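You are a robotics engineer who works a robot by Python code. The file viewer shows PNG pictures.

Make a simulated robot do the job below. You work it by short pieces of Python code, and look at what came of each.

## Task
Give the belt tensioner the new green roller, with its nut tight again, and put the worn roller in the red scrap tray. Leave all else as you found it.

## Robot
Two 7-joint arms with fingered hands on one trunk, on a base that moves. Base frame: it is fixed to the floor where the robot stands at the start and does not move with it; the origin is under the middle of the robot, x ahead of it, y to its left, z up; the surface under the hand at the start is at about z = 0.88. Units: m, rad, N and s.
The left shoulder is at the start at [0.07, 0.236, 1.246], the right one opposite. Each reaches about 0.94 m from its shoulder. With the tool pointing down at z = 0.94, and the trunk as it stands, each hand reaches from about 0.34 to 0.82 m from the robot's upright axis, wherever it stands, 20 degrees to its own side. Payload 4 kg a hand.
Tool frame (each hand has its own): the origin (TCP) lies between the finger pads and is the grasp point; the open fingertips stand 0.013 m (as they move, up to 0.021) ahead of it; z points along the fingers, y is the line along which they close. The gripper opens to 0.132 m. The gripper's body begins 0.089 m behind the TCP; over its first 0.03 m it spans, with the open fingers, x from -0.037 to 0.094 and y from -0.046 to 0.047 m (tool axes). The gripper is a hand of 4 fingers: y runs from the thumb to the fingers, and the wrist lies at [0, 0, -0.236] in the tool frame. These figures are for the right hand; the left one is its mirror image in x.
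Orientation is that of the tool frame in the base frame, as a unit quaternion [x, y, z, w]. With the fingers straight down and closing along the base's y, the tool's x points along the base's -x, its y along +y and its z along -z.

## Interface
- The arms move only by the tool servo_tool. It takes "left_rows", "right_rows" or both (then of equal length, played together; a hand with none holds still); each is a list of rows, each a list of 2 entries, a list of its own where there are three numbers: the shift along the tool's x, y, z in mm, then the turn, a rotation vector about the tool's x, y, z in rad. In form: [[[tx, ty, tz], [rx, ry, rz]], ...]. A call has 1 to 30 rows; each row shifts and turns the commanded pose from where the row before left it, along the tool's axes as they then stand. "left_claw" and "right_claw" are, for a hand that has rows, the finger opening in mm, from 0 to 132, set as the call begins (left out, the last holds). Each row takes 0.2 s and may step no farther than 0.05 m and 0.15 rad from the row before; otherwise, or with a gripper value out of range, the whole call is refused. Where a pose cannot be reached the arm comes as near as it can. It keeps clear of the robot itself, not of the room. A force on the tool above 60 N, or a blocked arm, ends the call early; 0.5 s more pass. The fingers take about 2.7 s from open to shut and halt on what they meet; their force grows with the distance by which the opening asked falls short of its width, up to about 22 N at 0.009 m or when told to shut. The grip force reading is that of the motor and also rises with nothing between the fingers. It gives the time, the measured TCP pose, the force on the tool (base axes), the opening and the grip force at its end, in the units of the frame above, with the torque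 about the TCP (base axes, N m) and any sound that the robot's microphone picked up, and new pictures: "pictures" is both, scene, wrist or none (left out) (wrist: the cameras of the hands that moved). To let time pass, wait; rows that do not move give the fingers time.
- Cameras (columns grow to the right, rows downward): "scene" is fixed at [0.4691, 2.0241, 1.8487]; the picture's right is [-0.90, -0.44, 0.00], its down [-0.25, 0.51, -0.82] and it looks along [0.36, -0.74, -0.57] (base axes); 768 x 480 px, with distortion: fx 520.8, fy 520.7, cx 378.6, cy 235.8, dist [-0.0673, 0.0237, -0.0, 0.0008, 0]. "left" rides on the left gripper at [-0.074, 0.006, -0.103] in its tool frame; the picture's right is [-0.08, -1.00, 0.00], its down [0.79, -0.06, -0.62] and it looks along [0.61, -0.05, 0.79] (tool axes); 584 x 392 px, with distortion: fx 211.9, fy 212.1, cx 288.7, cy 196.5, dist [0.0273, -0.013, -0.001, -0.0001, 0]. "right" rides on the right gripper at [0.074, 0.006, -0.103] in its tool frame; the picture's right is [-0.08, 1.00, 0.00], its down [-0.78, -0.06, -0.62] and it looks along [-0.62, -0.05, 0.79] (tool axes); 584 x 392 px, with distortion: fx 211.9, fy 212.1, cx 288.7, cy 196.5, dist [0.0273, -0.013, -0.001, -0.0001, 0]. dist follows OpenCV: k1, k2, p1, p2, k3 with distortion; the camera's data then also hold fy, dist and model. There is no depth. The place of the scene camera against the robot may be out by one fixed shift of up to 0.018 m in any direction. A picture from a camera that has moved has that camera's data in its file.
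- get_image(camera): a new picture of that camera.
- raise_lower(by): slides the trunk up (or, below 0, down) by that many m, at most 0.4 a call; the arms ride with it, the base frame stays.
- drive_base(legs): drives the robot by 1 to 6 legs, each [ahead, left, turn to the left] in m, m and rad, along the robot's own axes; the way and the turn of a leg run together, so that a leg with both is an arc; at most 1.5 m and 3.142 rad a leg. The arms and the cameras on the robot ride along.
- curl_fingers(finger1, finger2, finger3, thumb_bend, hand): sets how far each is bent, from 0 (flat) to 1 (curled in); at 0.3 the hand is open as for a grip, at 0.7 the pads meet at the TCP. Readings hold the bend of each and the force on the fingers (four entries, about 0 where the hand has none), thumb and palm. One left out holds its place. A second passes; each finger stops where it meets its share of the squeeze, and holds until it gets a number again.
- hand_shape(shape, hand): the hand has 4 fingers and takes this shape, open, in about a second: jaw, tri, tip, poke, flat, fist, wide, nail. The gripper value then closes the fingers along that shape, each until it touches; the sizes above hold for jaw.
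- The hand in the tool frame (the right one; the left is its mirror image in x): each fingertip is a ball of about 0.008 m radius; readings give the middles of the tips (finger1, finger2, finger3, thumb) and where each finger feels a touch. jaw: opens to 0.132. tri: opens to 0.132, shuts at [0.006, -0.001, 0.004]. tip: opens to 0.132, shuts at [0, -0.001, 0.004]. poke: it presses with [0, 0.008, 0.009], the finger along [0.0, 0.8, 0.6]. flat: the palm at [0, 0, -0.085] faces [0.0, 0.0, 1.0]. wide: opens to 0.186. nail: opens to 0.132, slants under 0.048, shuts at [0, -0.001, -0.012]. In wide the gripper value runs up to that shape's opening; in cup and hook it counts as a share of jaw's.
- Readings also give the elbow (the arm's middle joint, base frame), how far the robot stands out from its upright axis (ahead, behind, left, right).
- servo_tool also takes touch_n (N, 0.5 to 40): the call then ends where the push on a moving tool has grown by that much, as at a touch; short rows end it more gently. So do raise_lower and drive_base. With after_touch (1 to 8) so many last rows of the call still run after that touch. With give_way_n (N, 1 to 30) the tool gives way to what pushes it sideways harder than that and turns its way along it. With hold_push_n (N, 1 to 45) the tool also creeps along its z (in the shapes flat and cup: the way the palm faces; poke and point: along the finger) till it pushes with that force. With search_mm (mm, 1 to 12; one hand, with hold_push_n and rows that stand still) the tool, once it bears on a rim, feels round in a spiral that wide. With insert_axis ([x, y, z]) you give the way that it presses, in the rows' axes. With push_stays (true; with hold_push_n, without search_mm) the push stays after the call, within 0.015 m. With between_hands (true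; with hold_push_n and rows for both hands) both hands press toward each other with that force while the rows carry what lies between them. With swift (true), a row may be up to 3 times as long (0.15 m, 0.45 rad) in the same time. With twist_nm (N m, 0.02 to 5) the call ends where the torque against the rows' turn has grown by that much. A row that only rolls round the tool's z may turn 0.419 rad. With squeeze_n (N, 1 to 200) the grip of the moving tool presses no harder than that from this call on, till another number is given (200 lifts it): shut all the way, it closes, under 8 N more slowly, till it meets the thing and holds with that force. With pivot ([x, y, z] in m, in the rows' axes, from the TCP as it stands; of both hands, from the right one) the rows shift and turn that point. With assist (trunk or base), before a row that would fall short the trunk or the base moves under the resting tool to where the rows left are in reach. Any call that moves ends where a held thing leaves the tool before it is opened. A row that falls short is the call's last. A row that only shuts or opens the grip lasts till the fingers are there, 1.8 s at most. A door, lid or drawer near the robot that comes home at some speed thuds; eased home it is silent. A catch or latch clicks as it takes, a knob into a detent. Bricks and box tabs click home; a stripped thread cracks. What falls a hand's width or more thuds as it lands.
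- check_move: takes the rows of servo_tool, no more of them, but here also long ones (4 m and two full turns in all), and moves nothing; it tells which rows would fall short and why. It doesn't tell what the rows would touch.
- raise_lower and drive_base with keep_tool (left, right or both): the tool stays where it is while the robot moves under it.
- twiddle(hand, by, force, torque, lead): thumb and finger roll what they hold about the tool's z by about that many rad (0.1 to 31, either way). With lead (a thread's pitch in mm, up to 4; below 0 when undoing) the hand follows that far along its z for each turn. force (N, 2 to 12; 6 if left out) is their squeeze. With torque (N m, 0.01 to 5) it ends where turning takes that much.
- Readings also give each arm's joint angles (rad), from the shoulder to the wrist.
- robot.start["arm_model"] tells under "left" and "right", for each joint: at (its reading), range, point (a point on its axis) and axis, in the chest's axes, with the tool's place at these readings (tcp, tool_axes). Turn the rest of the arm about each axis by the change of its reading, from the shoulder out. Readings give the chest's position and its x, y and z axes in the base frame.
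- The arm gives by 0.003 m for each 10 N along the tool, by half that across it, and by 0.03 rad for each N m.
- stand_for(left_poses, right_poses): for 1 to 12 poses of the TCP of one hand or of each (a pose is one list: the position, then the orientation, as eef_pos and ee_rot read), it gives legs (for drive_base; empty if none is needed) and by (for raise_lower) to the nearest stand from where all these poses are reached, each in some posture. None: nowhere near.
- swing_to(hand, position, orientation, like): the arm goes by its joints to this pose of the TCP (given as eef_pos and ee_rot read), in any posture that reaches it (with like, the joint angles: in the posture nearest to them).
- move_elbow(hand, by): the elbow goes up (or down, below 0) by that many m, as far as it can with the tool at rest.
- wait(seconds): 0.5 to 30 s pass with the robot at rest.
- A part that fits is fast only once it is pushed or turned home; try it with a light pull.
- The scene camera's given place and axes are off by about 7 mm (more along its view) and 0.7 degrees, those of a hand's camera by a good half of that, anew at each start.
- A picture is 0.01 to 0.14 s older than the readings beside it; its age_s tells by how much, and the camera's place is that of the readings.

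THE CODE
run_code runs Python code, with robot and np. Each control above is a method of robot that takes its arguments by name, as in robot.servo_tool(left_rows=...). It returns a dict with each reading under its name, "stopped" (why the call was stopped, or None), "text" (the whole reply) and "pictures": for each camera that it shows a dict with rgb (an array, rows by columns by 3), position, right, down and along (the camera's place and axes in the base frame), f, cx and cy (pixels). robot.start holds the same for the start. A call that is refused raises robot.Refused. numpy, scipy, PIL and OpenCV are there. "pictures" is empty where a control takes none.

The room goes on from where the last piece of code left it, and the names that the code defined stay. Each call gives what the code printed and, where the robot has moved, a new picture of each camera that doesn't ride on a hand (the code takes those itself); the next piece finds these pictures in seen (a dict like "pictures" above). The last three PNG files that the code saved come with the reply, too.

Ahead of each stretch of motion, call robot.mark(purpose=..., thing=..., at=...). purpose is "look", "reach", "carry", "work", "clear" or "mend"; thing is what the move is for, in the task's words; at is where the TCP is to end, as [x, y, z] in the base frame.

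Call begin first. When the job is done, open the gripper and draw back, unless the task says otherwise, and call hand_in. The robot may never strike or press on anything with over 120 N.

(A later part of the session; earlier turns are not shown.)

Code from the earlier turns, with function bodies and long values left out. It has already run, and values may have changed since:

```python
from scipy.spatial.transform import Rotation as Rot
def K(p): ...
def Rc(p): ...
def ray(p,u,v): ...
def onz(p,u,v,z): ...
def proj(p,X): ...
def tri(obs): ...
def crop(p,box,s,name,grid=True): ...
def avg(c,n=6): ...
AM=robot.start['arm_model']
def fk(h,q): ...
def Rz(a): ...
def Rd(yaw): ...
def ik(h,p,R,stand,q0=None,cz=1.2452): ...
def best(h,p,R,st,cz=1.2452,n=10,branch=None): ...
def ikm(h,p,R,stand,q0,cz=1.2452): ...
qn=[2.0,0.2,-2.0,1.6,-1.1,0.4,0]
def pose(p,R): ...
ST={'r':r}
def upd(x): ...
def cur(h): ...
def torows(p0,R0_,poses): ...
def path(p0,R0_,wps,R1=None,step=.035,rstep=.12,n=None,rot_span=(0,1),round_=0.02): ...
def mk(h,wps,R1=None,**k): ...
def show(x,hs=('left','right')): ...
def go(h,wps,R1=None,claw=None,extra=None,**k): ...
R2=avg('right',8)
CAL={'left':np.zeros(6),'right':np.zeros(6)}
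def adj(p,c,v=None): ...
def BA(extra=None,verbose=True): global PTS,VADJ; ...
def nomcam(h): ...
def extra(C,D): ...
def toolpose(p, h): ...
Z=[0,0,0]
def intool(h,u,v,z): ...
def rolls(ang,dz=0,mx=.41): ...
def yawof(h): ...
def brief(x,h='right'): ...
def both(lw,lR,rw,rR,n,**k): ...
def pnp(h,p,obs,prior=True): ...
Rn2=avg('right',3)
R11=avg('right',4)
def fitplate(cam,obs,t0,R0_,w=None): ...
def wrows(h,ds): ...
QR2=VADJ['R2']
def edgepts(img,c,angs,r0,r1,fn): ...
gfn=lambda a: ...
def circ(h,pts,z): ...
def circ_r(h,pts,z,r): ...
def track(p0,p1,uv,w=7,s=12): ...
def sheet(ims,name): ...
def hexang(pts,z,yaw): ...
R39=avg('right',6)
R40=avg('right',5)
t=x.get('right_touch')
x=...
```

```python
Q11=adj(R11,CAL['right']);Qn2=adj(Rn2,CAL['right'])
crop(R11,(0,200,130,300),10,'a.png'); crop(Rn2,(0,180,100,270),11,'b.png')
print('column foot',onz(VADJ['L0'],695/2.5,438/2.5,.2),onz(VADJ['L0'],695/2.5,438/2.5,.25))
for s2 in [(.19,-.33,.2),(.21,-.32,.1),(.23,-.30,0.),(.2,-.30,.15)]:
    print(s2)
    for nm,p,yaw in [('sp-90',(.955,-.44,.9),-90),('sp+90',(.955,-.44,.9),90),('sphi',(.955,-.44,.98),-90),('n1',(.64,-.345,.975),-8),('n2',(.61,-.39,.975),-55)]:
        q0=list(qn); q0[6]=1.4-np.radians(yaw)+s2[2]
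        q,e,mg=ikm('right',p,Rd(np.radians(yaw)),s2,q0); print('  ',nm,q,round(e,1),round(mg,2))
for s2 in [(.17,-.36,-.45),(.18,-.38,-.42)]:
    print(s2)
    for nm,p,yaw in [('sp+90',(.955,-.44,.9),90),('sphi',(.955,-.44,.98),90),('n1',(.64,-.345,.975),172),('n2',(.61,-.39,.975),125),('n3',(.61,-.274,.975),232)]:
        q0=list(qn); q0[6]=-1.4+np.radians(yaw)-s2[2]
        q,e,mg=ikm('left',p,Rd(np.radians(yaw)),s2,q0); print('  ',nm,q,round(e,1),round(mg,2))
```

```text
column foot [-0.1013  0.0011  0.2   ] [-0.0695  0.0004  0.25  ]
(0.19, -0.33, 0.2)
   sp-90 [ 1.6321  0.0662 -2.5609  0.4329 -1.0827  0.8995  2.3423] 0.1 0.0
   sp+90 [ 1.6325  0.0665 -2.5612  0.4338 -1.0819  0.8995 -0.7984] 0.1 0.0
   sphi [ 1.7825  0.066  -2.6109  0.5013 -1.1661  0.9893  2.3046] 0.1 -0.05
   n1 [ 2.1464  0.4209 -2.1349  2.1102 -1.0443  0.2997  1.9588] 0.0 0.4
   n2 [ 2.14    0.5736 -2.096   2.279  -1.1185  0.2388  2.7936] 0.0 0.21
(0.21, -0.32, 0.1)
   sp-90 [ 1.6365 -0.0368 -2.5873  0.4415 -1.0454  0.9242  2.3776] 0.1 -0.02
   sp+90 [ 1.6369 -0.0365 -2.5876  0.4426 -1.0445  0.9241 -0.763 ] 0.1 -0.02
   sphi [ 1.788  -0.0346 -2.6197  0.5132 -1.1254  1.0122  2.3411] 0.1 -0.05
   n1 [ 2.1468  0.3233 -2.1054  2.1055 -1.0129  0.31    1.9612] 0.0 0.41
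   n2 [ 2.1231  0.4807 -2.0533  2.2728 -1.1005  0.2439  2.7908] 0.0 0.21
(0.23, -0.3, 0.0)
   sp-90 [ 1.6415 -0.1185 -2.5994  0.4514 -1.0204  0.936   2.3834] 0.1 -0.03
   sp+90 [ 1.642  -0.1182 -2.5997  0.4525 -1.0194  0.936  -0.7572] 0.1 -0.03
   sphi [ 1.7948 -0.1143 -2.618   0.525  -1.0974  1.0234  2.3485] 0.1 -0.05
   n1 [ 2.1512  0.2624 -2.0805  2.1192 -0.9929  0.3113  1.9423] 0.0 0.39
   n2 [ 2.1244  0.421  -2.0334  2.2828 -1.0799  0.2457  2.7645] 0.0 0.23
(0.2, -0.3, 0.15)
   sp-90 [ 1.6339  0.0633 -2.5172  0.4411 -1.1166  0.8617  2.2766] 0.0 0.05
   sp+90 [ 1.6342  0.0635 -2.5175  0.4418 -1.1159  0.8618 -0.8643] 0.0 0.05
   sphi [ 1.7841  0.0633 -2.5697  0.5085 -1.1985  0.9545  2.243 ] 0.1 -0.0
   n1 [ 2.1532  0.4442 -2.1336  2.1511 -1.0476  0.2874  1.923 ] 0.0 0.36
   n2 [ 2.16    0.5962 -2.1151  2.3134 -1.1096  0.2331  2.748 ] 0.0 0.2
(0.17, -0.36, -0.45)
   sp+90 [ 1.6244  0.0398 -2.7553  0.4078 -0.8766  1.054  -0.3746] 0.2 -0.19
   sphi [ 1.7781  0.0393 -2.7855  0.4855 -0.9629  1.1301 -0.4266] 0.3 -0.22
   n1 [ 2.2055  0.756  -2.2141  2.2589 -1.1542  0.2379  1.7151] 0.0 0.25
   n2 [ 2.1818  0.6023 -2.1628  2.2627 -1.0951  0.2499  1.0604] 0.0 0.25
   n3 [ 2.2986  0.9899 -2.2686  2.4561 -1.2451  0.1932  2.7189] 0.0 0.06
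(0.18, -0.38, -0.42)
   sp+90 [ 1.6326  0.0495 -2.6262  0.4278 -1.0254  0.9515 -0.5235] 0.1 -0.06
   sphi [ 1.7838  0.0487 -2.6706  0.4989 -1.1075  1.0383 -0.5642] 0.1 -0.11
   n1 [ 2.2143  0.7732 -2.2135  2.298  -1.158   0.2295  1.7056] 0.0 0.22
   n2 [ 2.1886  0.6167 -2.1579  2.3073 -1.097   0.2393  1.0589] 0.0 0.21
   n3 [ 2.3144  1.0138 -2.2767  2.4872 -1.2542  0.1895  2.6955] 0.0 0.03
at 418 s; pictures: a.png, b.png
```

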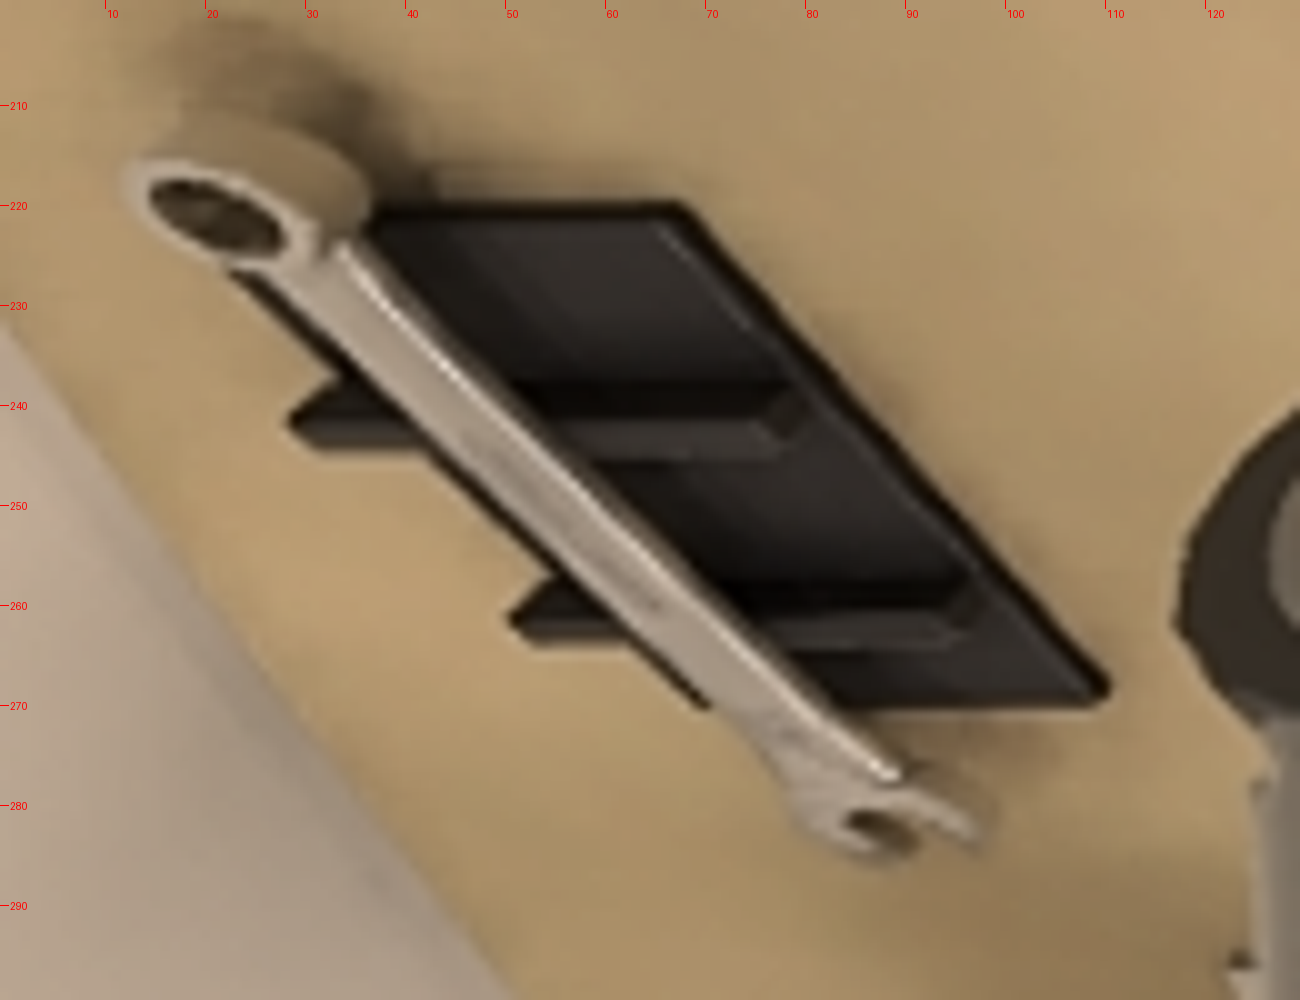

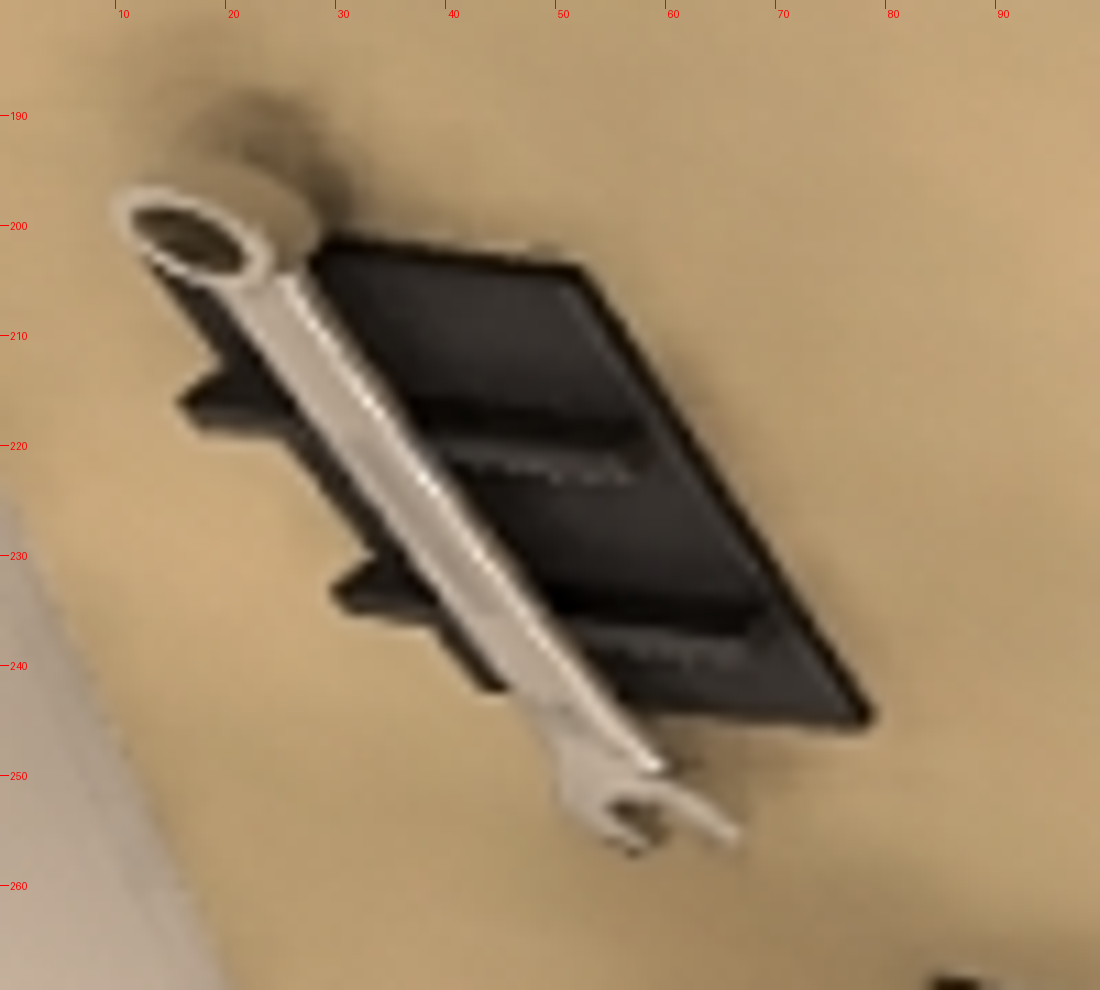

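```python
S=robot.get_image(camera='scene')
print(S.keys())
from PIL import Image
Image.fromarray(S['pictures']['scene']['rgb']).resize((1536,960)).save('s.png')
```

```text
dict_keys(['stopped', 'text', 'taken', 'pictures'])
at 418 s; pictures: s.png
```

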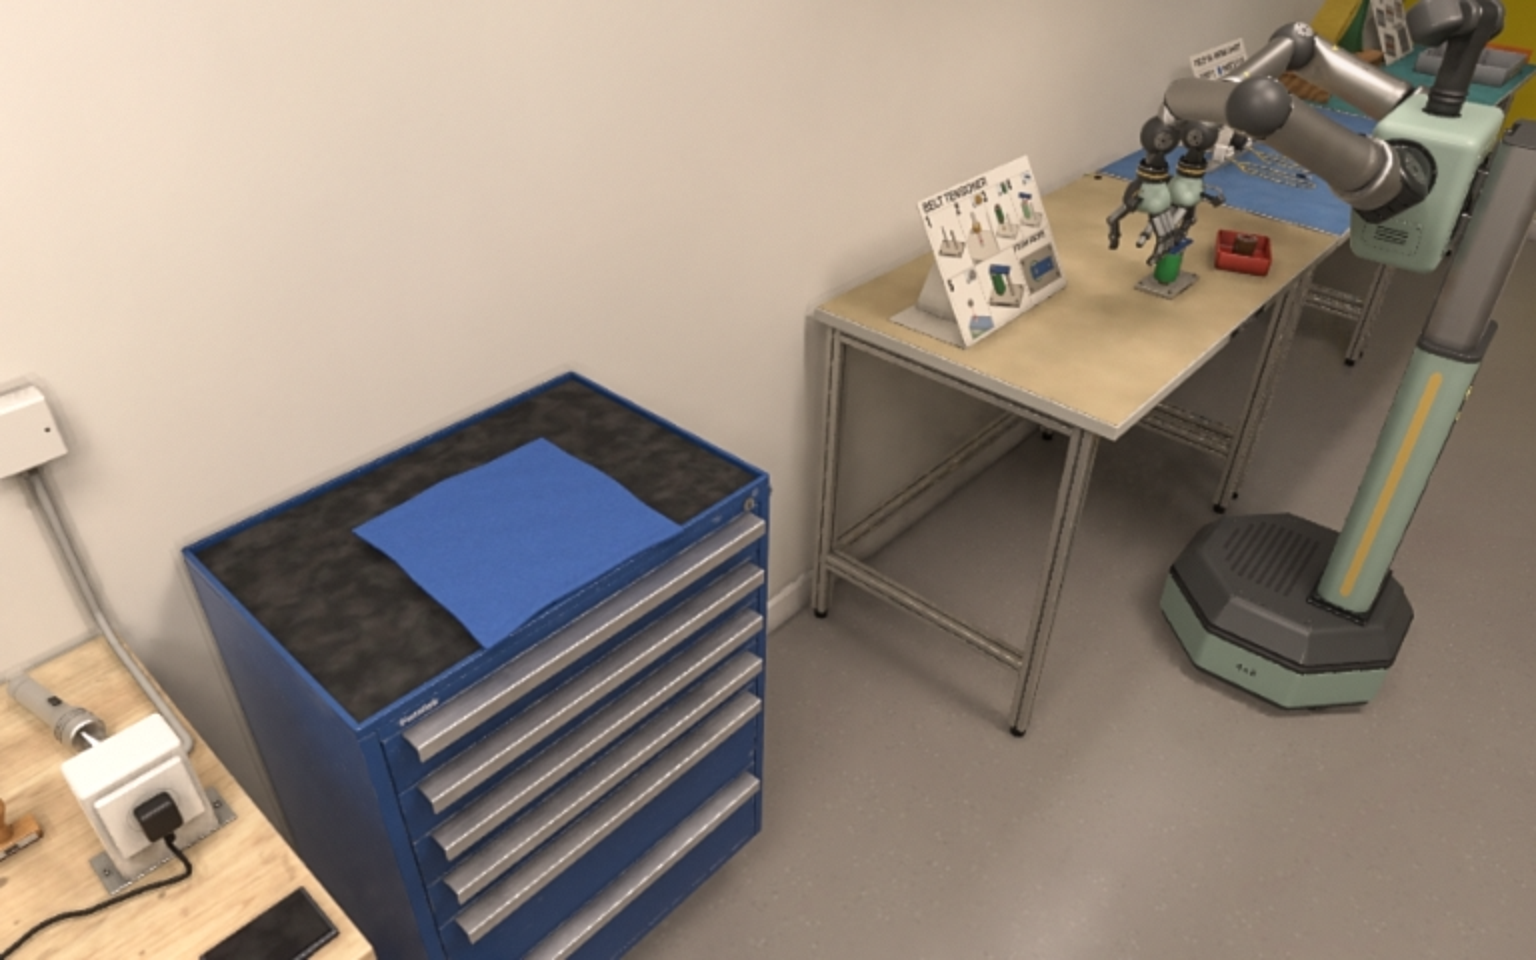

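```python
names=[k for k,v in globals().items() if isinstance(v,dict) and 'rgb' in v]
for k in names:
    p=globals()[k]; 
    try:
        uv=proj(p,[0.955,-0.44,0.897])[0]; c=(np.array([0.955,-0.44,0.897])-p['position'])@Rc(p)
        print(k,np.round(p['position'],3),np.round(uv),round(c[2],3))
    except Exception as e: print(k,'err')
print(ST['r']['text'])
```

```text
S0 [0.469 2.024 1.849] [509. 113.] 2.538
R0 [ 0.349 -0.516  1.192] [332. 300.] 0.6
L0 [ 0.558 -0.015  1.235] [-2047739.  2226025.] 0.041
L1 [ 0.631 -0.466  1.234] [ 5770. 31649.] 0.07
R1 [ 0.305 -0.9    1.19 ] [552. 273.] 0.521
L2 [ 0.652 -0.03   1.195] [476. 236.] 0.44
R2 [ 0.487 -0.342  1.204] [324. 269.] 0.531
R3 [ 0.497 -0.306  1.112] [313. 308.] 0.461
L3 [ 0.653 -0.029  1.194] [476. 236.] 0.44
R4 [ 0.498 -0.304  1.079] [313. 325.] 0.435
L4 [ 0.653 -0.029  1.194] [476. 236.] 0.44
R5 [ 0.493 -0.343  1.083] [211. 319.] 0.42
R6 [ 0.565 -0.41   1.086] [535. 273.] 0.123
R7 [ 0.503 -0.293  1.077] [346. 322.] 0.427
R8 [ 0.577 -0.406  1.08 ] [6666. 3602.] 0.082
R9 [ 0.553 -0.26   1.08 ] [550. 254.] 0.298
R10 [ 0.551 -0.261  1.079] [552. 254.] 0.297
Ra [ 0.64  -0.753  0.983] [-57. 342.] 0.21
Rb [ 0.642 -0.751  1.001] [-45. 324.] 0.225
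Rn [ 0.579 -0.407  1.104] [2239. 1306.] 0.1
L5 [ 0.572 -0.294  1.117] [662. 116.] 0.209
Q5 [ 0.571 -0.294  1.111] [666. 121.] 0.203
Q4 [ 0.497 -0.306  1.078] [315. 326.] 0.433
L6 [ 0.572 -0.292  1.07 ] [658. 137.] 0.174
Rn2 [ 0.534 -0.834  1.184] [ 41. 229.] 0.42
Rt1 [ 0.645 -0.752  0.985] [-61. 359.] 0.189
Qn [ 0.647 -0.751  0.983] [-59. 363.] 0.188
L7 [ 0.57  -0.289  1.096] [668. 123.] 0.195
R11 [ 0.608 -0.717  1.103] [ 61. 254.] 0.33
R12 [ 0.524 -0.452  1.124] [-10. 190.] 0.283
Q [ 0.509 -0.382  1.104] [ 88. 266.] 0.352
R13 [ 0.525 -0.45   1.079] [-46. 210.] 0.246
L8 [ 0.636 -0.079  1.165] [506. 229.] 0.386
Qa [ 0.527 -0.45   1.077] [-46. 213.] 0.245
R14 [ 0.526 -0.45   1.084] [-54. 214.] 0.242
QL [ 0.634 -0.081  1.159] [510. 231.] 0.379
R15 [ 0.526 -0.451  1.083] [-55. 215.] 0.241
R16 [ 0.526 -0.451  1.082] [-55. 215.] 0.241
REFimg [ 0.526 -0.451  1.082] [-55. 215.] 0.241
R17 [ 0.525 -0.45   1.109] [-35. 201.] 0.262
QR0 [ 0.35  -0.519  1.19 ] [334. 300.] 0.598
QL5 [ 0.571 -0.295  1.111] [666. 120.] 0.203
QL1 [ 0.628 -0.464  1.229] [ 9174. 53532.] 0.063
QR2 [ 0.488 -0.344  1.203] [325. 270.] 0.529
L9 [ 0.581 -0.26   1.122] [639. 141.] 0.236
L10 [ 0.582 -0.263  1.06 ] [674. 168.] 0.186
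L11 [ 0.581 -0.262  1.167] [602. 122.] 0.27
R18 [ 0.577 -0.852  1.105] [197. 323.] 0.482
L12 [ 0.432 -0.482  1.044] [-26369160.  11103103.] 0.021
L13 [0.701 0.022 1.094] [474. 299.] 0.4
L14 [0.701 0.019 1.039] [497. 330.] 0.356
L15 [ 0.579 -0.263  1.158] [612. 126.] 0.262
Q11 [ 0.61  -0.716  1.102] [ 62. 256.] 0.329
L16 [ 0.581 -0.263  1.109] [651. 144.] 0.224
L17 [ 0.58  -0.262  1.06 ] [674. 170.] 0.187
R19 [ 0.525 -0.451  1.109] [-33. 202.] 0.263
L18 [ 0.643 -0.065  1.134] [514. 246.] 0.37
R20 [ 0.526 -0.449  1.08 ] [-58. 216.] 0.238
L19 [ 0.643 -0.065  1.134] [513. 246.] 0.37
R21 [ 0.538 -0.49   1.133] [ -1. 186.] 0.286
R22 [ 0.636 -0.754  1.004] [-32. 309.] 0.24
R23 [ 0.641 -0.751  0.982] [-56. 339.] 0.211
R24 [ 0.58  -0.408  1.098] [5452. 2947.] 0.086
L20 [ 0.643 -0.065  1.134] [514. 246.] 0.37
R25 [ 0.579 -0.407  1.092] [8088. 4283.] 0.08
R26 [ 0.58  -0.41   1.095] [5763. 3051.] 0.085
R27 [ 0.579 -0.41   1.088] [8600. 4424.] 0.079
R28 [ 0.578 -0.408  1.079] [6661. 3477.] 0.082
R29 [ 0.499 -0.375  1.08 ] [112. 295.] 0.361
R30 [ 0.524 -0.396  1.078] [-19. 232.] 0.265
R31 [ 0.496 -0.368  1.078] [132. 303.] 0.373
R32 [ 0.512 -0.388  1.108] [ 63. 252.] 0.335
R33 [ 0.512 -0.388  1.108] [ 64. 251.] 0.335
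R34 [ 0.51  -0.385  1.094] [ 54. 258.] 0.324
R35 [ 0.503 -0.37   1.094] [117. 284.] 0.371
R36 [ 0.508 -0.381  1.106] [ 88. 263.] 0.354
L21 [ 0.642 -0.065  1.134] [513. 246.] 0.37
R37 [ 0.513 -0.387  1.078] [ 33. 261.] 0.303
R38 [ 0.491 -0.328  1.08 ] [250. 324.] 0.434
R39 [ 0.492 -0.322  1.103] [272. 313.] 0.456
R40 [ 0.493 -0.32   1.095] [270. 317.] 0.449
R41 [ 0.502 -0.292  1.096] [347. 313.] 0.44
Qn2 [ 0.536 -0.833  1.182] [ 42. 231.] 0.419
t: 417.9
left_eef_pos: [0.6255, -0.1362, 1.029]
left_ee_rot: [-0.593, 0.805, -0.002, -0.002]
left_wrist_force: [-0.6, -1.0, -1.1]
left_torque: [0.02, -0.01, 0.01]
left_grip_width: 0.075
left_gripper_force: 0.0
left_shape: jaw
left_bend: [0.48, 0.47, 0.47, 0.47]
left_finger forces: [0.0, 0.1, 0.0, 0.1, 0.0, 0.1]
left_fingertips: [[-0.0227, 0.0458, 0.0049], [-0.0003, 0.0463, 0.0065], [0.0235, 0.0448, 0.0065], [-0.0007, -0.047, 0.0039]]
left_joint angles: [2.327, 0.876, -2.269, 2.025, -1.295, 0.375, -0.59]
left_elbow: [0.4595, 0.0959, 1.4014]
right_eef_pos: [0.565, -0.332, 0.9926]
right_ee_rot: [0.244, 0.97, 0.001, -0.001]
right_wrist_force: [-0.4, 0.4, 6.6]
right_torque: [0.06, -0.02, 0.05]
right_grip_width: 0.0059
right_gripper_force: 12.2
right_shape: tip
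right_bend: [0.13, 0.7, 0.1, 0.68]
right_finger forces: [0.0, 12.2, 0.0, 0.0, 9.1, 0.0]
right_fingertips: [[0.0231, 0.0916, -0.0043], [-0.0004, 0.0082, 0.0048], [-0.0232, 0.091, -0.0041], [0.0001, -0.0114, 0.0031]]
right_touch: [-, [-0.0019, 0.006, 0.0114], -, [0.0001, -0.0045, 0.0051]]
right_joint angles: [1.969, -0.073, -1.862, 1.583, -1.241, 0.391, 1.911]
right_elbow: [0.4265, -0.581, 1.3754]
right joints allow a turn about the tool's z of: [1.047, -3.316]
trunk travel left (down, up): [-0.729, 0.211]
robot x, y, heading: [0.0892, -0.3113, -0.247]
stands out: [0.551, 0.288, 0.571, 0.295]
chest position: [0.0955, -0.3107, 1.2487]
chest axes: [[0.9697, -0.2441, -0.0029], [0.2441, 0.9697, -0.0016], [0.0032, 0.0008, 1.0]]
at 418 s; pictures: none, as the robot has not moved
```

```python
crop(R11,(0,190,160,330),7,'a.png')
crop(Rn2,(0,170,140,300),7,'b.png')
crop(R2,(130,120,400,330),5,'c.png')
```

```text
at 418 s; pictures: a.png, b.png, c.png
```

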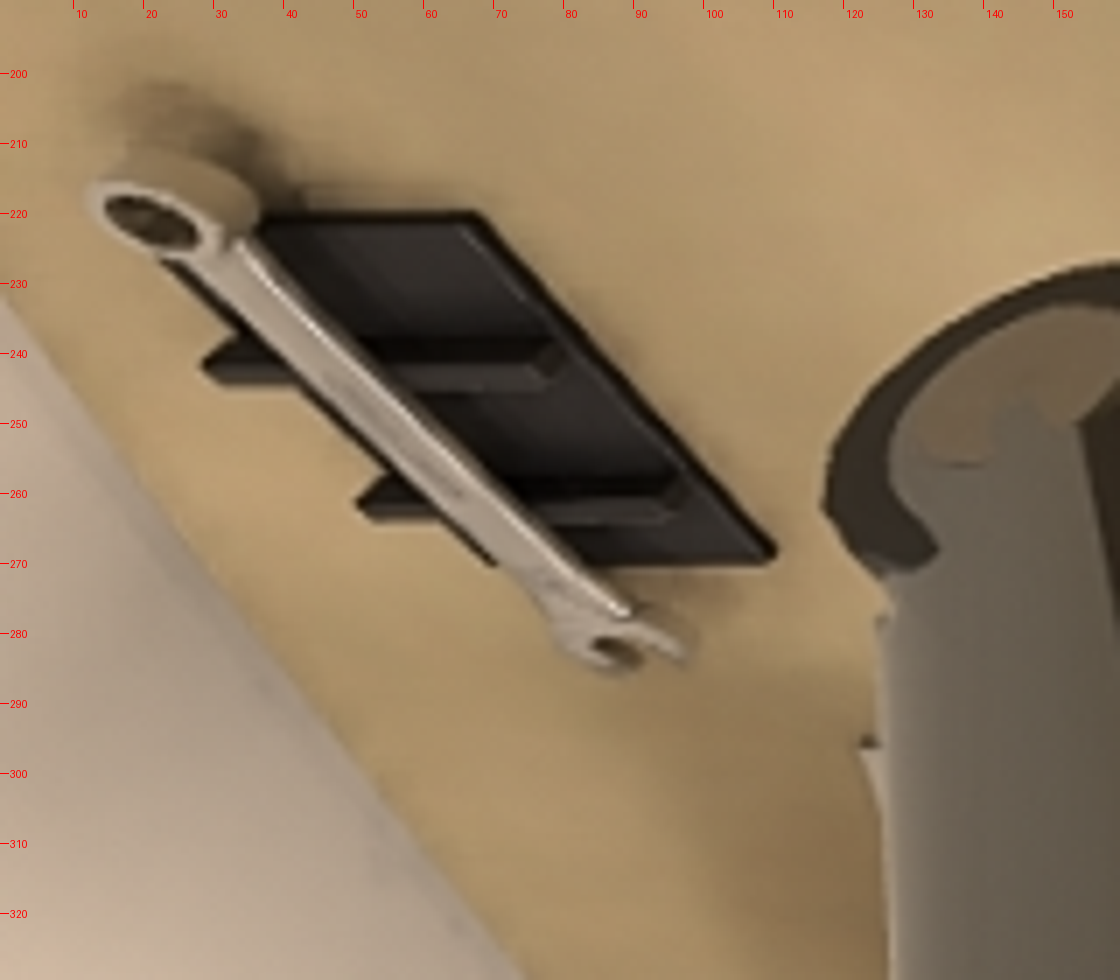

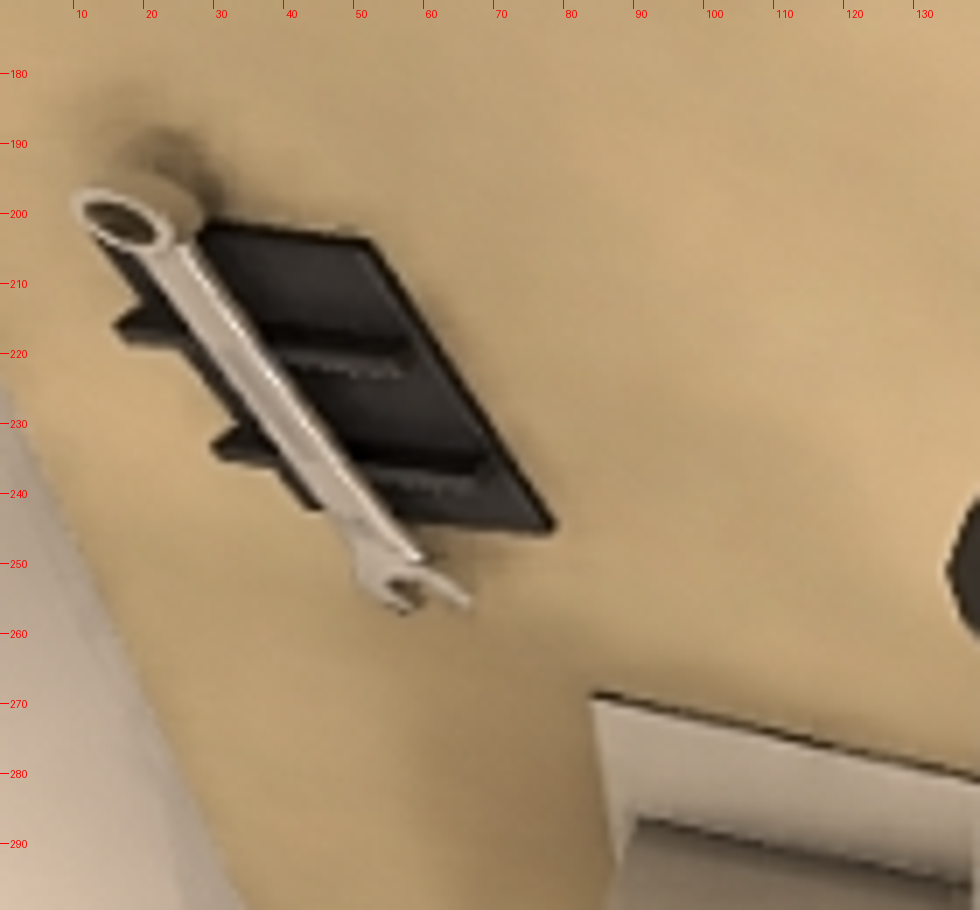

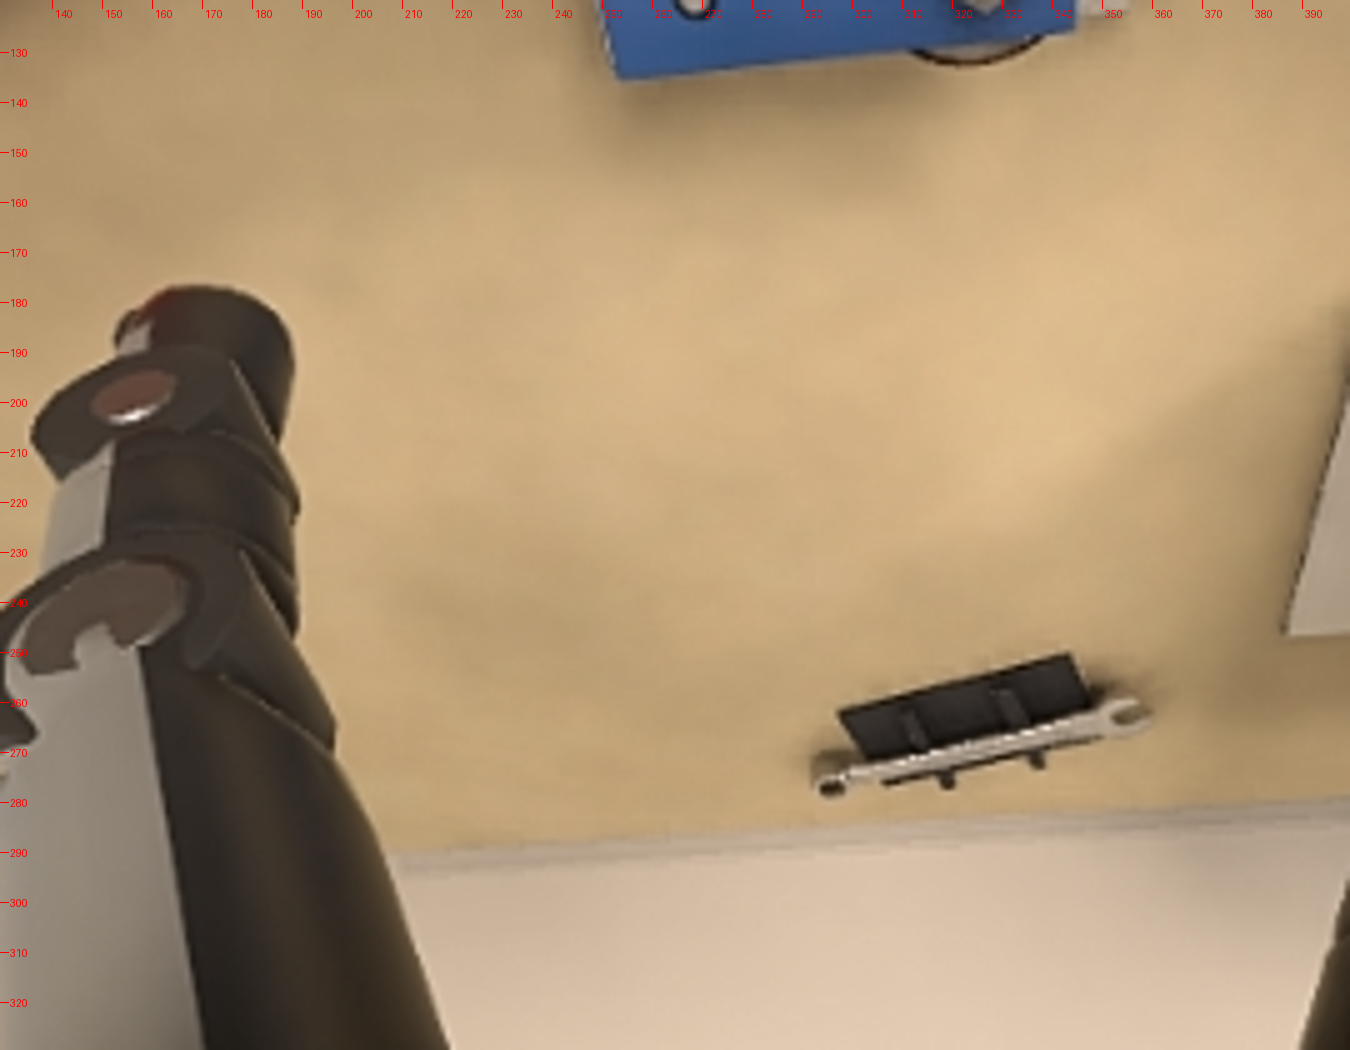

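```python
np.set_printoptions(precision=4,suppress=True,linewidth=200)
print(AM['right']['range'])
q0=ST['r']['right_joint angles']
stud=np.array([0.5646,-0.3338])
for st in [(0.20,-0.31,0.2),(0.22,-0.31,0.2),(0.24,-0.31,0.2),(0.22,-0.33,0.3),(0.24,-0.33,0.1)]:
    print('stand',st)
    for nm,p,yw,q7 in [('above nut',(0.565,-0.332,1.04),-28,2.3),('sp+90',(0.955,-0.445,0.893),90,-.5),('sp+90 hi',(0.955,-0.445,0.96),90,-.5),('sp-90',(0.955,-0.445,0.893),-90,2.3)]+[('nut%d'%a,(*(stud+0.075*np.array([np.cos(np.radians(a)),np.sin(np.radians(a))])),0.985),a,1.5) for a in (90,45,0)]:
        q=np.array(q0);q[6]=q7
        s,e,m=ikm('right',p,Rd(np.radians(yw)),st,q)
        print('  ',nm,s.round(2),'err %.1f mm margin %.2f'%(e,m))
# wall / back edge
for uv in [(220,288),(300,284),(390,279)]:
    X=onz(QR2,*uv,0.88); print(X, X[:2]@np.array([0.957,-0.289]))
def pose(p,yw): return list(map(float,p))+list(map(float,Rot.from_matrix(Rd(np.radians(yw))).as_quat()))
r=robot.stand_for(right_poses=[pose((0.955,-0.445,0.893),90),pose((0.955,-0.445,0.98),90),pose((0.618,-0.281,0.985),45),pose((0.64,-0.334,0.985),0)])
print(r['text'])
```

```text
[[-1.15192, 2.96706], [-0.40143, 2.56563], [-2.56563, 2.56563], [0.03491, 2.51327], [-1.46608, 1.46608], [-2.00713, 2.00713], [-3.00197, 3.00197]]
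stand (0.2, -0.31, 0.2)
   above nut [ 2.34  0.46 -2.    2.38 -1.03  0.44  2.58] err 0.0 mm margin 0.14
   sp+90 [ 1.64  0.18 -2.34  0.53 -1.2   0.68 -0.92] err 0.0 mm margin 0.22
   sp+90 hi [ 1.78  0.19 -2.39  0.6  -1.26  0.76 -0.92] err 0.0 mm margin 0.17
   sp-90 [ 1.64  0.18 -2.34  0.53 -1.2   0.68  2.22] err 0.0 mm margin 0.22
   nut90 [ 2.19  0.2  -2.02  2.21 -0.97  0.32  0.59] err 0.0 mm margin 0.30
   nut45 [ 2.18  0.29 -2.09  2.12 -1.    0.34  1.19] err 0.0 mm margin 0.39
   nut0 [ 2.18  0.45 -2.13  2.16 -1.05  0.31  1.84] err 0.0 mm margin 0.35
stand (0.22, -0.31, 0.2)
   above nut [ 2.34  0.46 -1.95  2.43 -1.04  0.43  2.65] err 0.0 mm margin 0.08
   sp+90 [ 1.71  0.3  -2.25  0.8  -1.18  0.53 -0.81] err 0.0 mm margin 0.29
   sp+90 hi [ 1.84  0.3  -2.31  0.86 -1.23  0.62 -0.8 ] err 0.0 mm margin 0.24
   sp-90 [ 1.71  0.3  -2.25  0.8  -1.18  0.53  2.33] err 0.0 mm margin 0.29
   nut90 [ 2.19  0.19 -1.99  2.26 -0.97  0.3   0.66] err 0.0 mm margin 0.26
   nut45 [ 2.19  0.28 -2.07  2.18 -0.99  0.32  1.25] err 0.0 mm margin 0.34
   nut0 [ 2.19  0.45 -2.11  2.22 -1.04  0.3   1.9 ] err 0.0 mm margin 0.29
stand (0.24, -0.31, 0.2)
   above nut [ 2.33  0.45 -1.9   2.48 -1.04  0.43  2.73] err 0.0 mm margin 0.03
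   sp+90 [ 1.75  0.38 -2.22  0.98 -1.16  0.46 -0.73] err 0.0 mm margin 0.31
   sp+90 hi [ 1.89  0.37 -2.28  1.03 -1.2   0.56 -0.72] err 0.0 mm margin 0.26
   sp-90 [ 1.75  0.38 -2.22  0.98 -1.16  0.45  2.41] err 0.0 mm margin 0.30
   nut90 [ 2.19  0.17 -1.95  2.3  -0.97  0.29  0.73] err 0.0 mm margin 0.21
   nut45 [ 2.19  0.27 -2.04  2.23 -0.98  0.31  1.32] err 0.0 mm margin 0.28
   nut0 [ 2.2   0.44 -2.09  2.28 -1.03  0.28  1.97] err 0.0 mm margin 0.23
stand (0.22, -0.33, 0.3)
   above nut [ 2.34  0.5  -1.95  2.46 -1.05  0.43  2.74] err 0.0 mm margin 0.05
   sp+90 [ 1.75  0.47 -2.23  0.98 -1.17  0.45 -0.72] err 0.0 mm margin 0.30
   sp+90 hi [ 1.89  0.46 -2.29  1.02 -1.22  0.54 -0.72] err 0.0 mm margin 0.25
   sp-90 [ 1.75  0.47 -2.22  0.98 -1.17  0.45  2.42] err 0.0 mm margin 0.29
   nut90 [ 2.19  0.23 -2.    2.28 -0.98  0.3   0.73] err 0.0 mm margin 0.23
   nut45 [ 2.19  0.34 -2.08  2.21 -1.01  0.31  1.32] err 0.0 mm margin 0.30
   nut0 [ 2.2   0.51 -2.13  2.27 -1.06  0.28  1.98] err 0.0 mm margin 0.24
stand (0.24, -0.33, 0.1)
   above nut [ 2.3   0.29 -1.86  2.36 -1.02  0.44  2.68] err 0.0 mm margin 0.16
   sp+90 [ 1.69  0.12 -2.26  0.73 -1.17  0.58 -0.78] err 0.0 mm margin 0.29
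   sp+90 hi [ 1.83  0.12 -2.31  0.8  -1.21  0.67 -0.77] err 0.0 mm margin 0.25
   sp-90 [ 1.69  0.12 -2.26  0.73 -1.18  0.57  2.35] err 0.0 mm margin 0.29
   nut90 [ 2.18  0.03 -1.92  2.17 -0.96  0.33  0.67] err 0.0 mm margin 0.34
   nut45 [ 2.18  0.11 -2.01  2.1  -0.96  0.35  1.28] err 0.0 mm margin 0.41
   nut0 [ 2.18  0.26 -2.06  2.16 -0.99  0.33  1.94] err 0.0 mm margin 0.35
[ 0.9493 -0.7499  0.88  ] 1.1252049096797987
[ 1.0195 -0.5311  0.88  ] 1.1291194948281218
[ 1.0898 -0.2947  0.88  ] 1.1280793426504263
legs: [[0.225, 0.075, 0.0], [0.0, 0.0, 0.262]]
by: 0.0
at 418 s; pictures: scene
```

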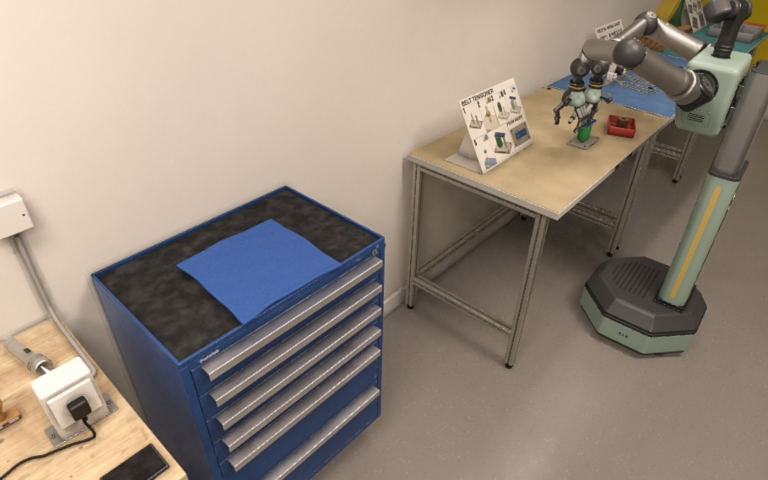

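```python
robot.mark(purpose="clear",thing="nut",at=[0.565,-0.332,1.04])
p,R=cur('right')
rows=[[Z,Z]]+torows(p,R,path(p,R,[[0.565,-0.332,1.045],[0.72,-0.43,1.045]],Rd(np.radians(90)),rot_span=(0.2,1),rstep=.125,round_=.025))
print(len(rows))
c=robot.check_move(right_rows=rows); print(c['text'])
x=upd(robot.servo_tool(right_rows=rows,right_claw=30)); show(x,('right',))
```

```text
27
every row is in reach
right fingertips at the last pose, as now bent (base frame): [[0.627, -0.455, 1.047], [0.711, -0.432, 1.039], [0.627, -0.409, 1.046], [0.73, -0.432, 1.04]]
t 426.1 stopped: None
right [0.7191, -0.4321, 1.0414] yaw 89.8 z [-0.0043 -0.0071 -1.    ] F [-1.1, 0.8, 0.2] T [-0.01, 0.01, 0.03] w 0.0305 gf 0.1 ff [0.0, 0.0, 0.0, 0.1, 0.0, 0.0] q [2.082, -0.248, -2.386, 0.949, -1.033, 0.93, -0.567]
  > right joints allow a turn about the tool's z of: [3.84, -2.618]
at 426 s; pictures: scene
```

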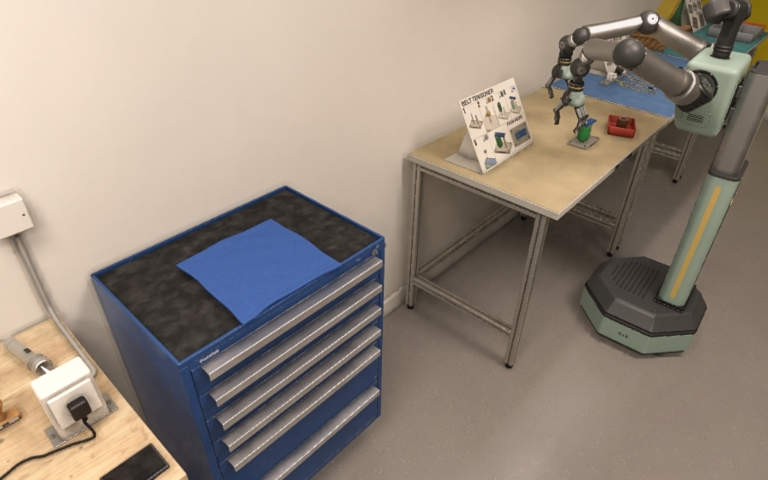

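```python
R42=avg('right'); L22=avg('left')
crop(R42,(0,0,584,392),2,'a.png'); crop(L22,(0,0,584,392),2,'b.png')
print(proj(adj(R42,CAL['right']),[[0.955,-0.44,0.897],[0.956,-0.519,0.897]]))
print({k:np.round(v,4) for k,v in PTS.items()})
```

```text
[[ 88.2025 125.7128]
 [ 34.353   43.5169]]
{'cFL': array([ 0.6224, -0.2939,  0.8894]), 'cFR': array([ 0.5789, -0.4418,  0.8895]), 'cNL': array([ 0.5373, -0.2691,  0.8894]), 'cNR': array([ 0.4938, -0.4165,  0.8895]), 'green': array([ 0.6851, -0.0516,  0.9478]), 'hFL': array([ 0.9204, -0.3823,  0.8788]), 'hFR': array([ 0.9229, -0.5023,  0.8775]), 'nut': array([ 0.5646, -0.3337,  0.9811]), 'pFL': array([ 0.5853, -0.3193,  0.9747]), 'pFR': array([ 0.5573, -0.4153,  0.9747]), 'pNL': array([ 0.5548, -0.3098,  0.9744]), 'pNR': array([ 0.5265, -0.4063,  0.9747]), 'pin': array([ 0.5473, -0.3915,  0.9752]), 'ring': array([ 0.9558, -0.5193,  0.8974]), 'sFL': array([ 0.6097, -0.3012,  0.8923]), 'sFR': array([ 0.5719, -0.4294,  0.8923]), 'sNL': array([ 0.5443, -0.282 ,  0.8924]), 'sNR': array([ 0.5062, -0.4099,  0.8923]), 'stud': array([ 0.5646, -0.3338,  0.9877])}
at 426 s; pictures: a.png, b.png
```

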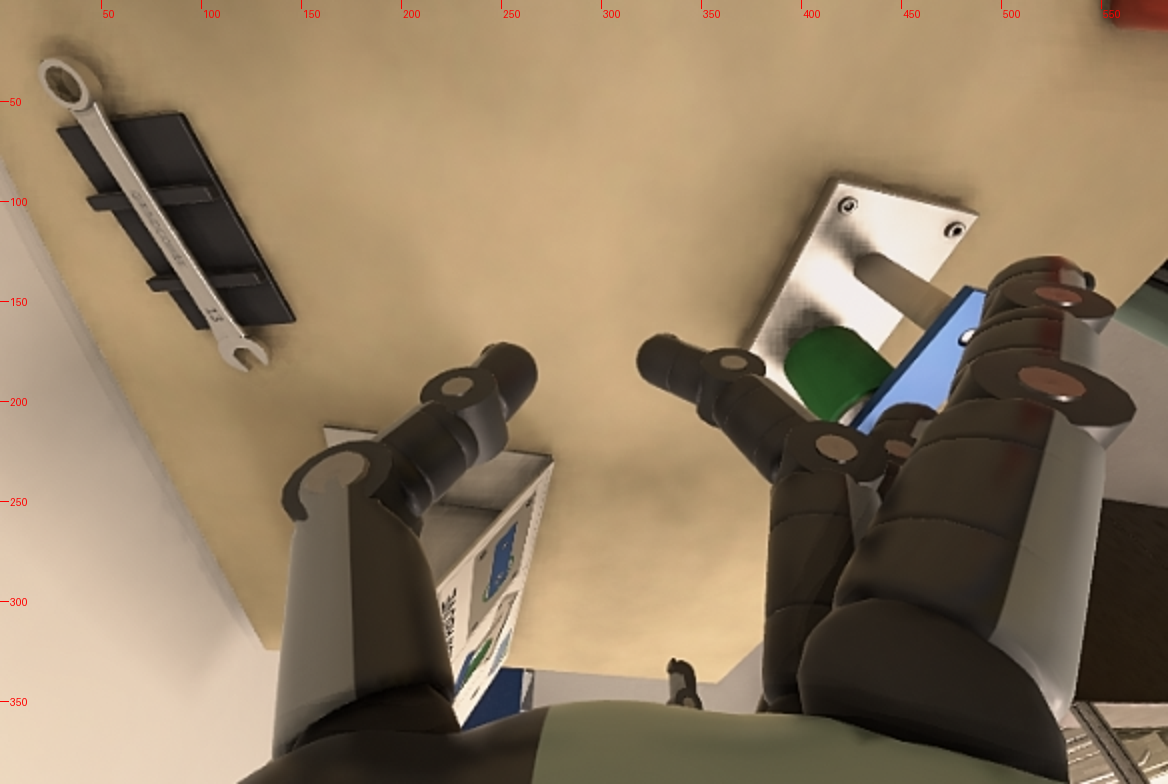

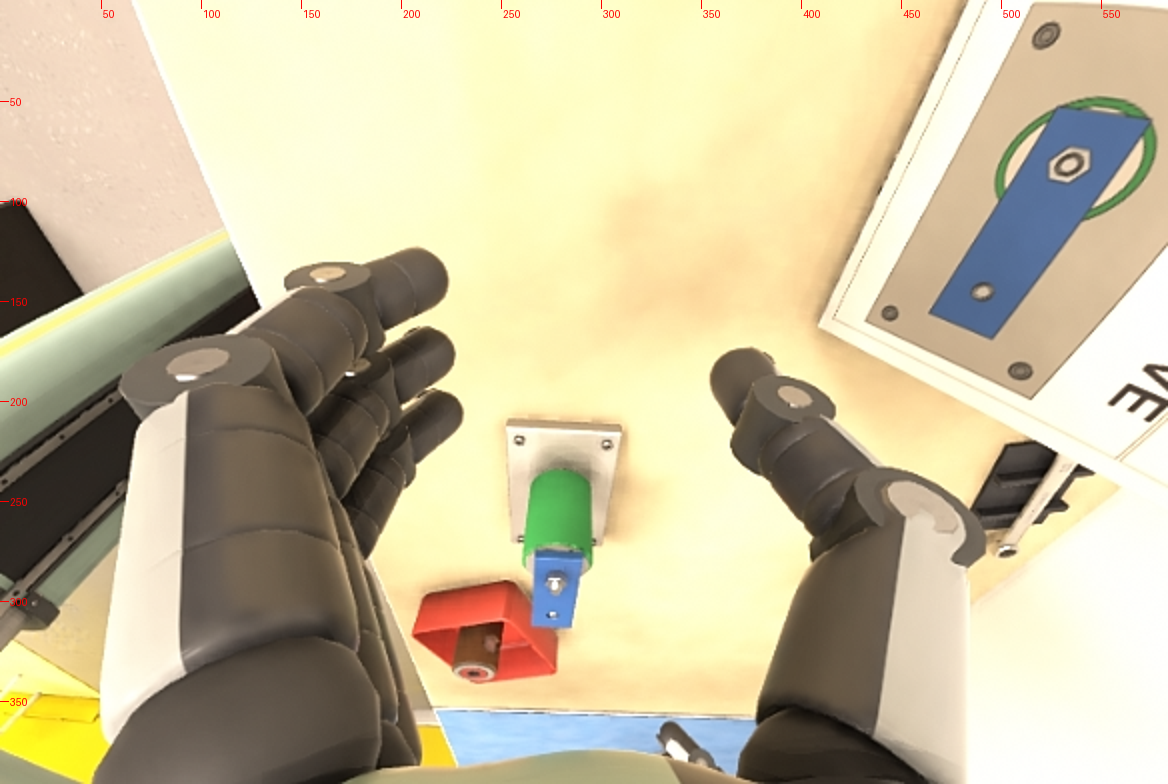

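```python
crop(R42,(5,15,160,200),6,'a.png')
crop(R42,(12,20,60,65),20,'b.png')
crop(L22,(470,210,560,290),11,'c.png')
```

```text
at 426 s; pictures: a.png, b.png, c.png
```

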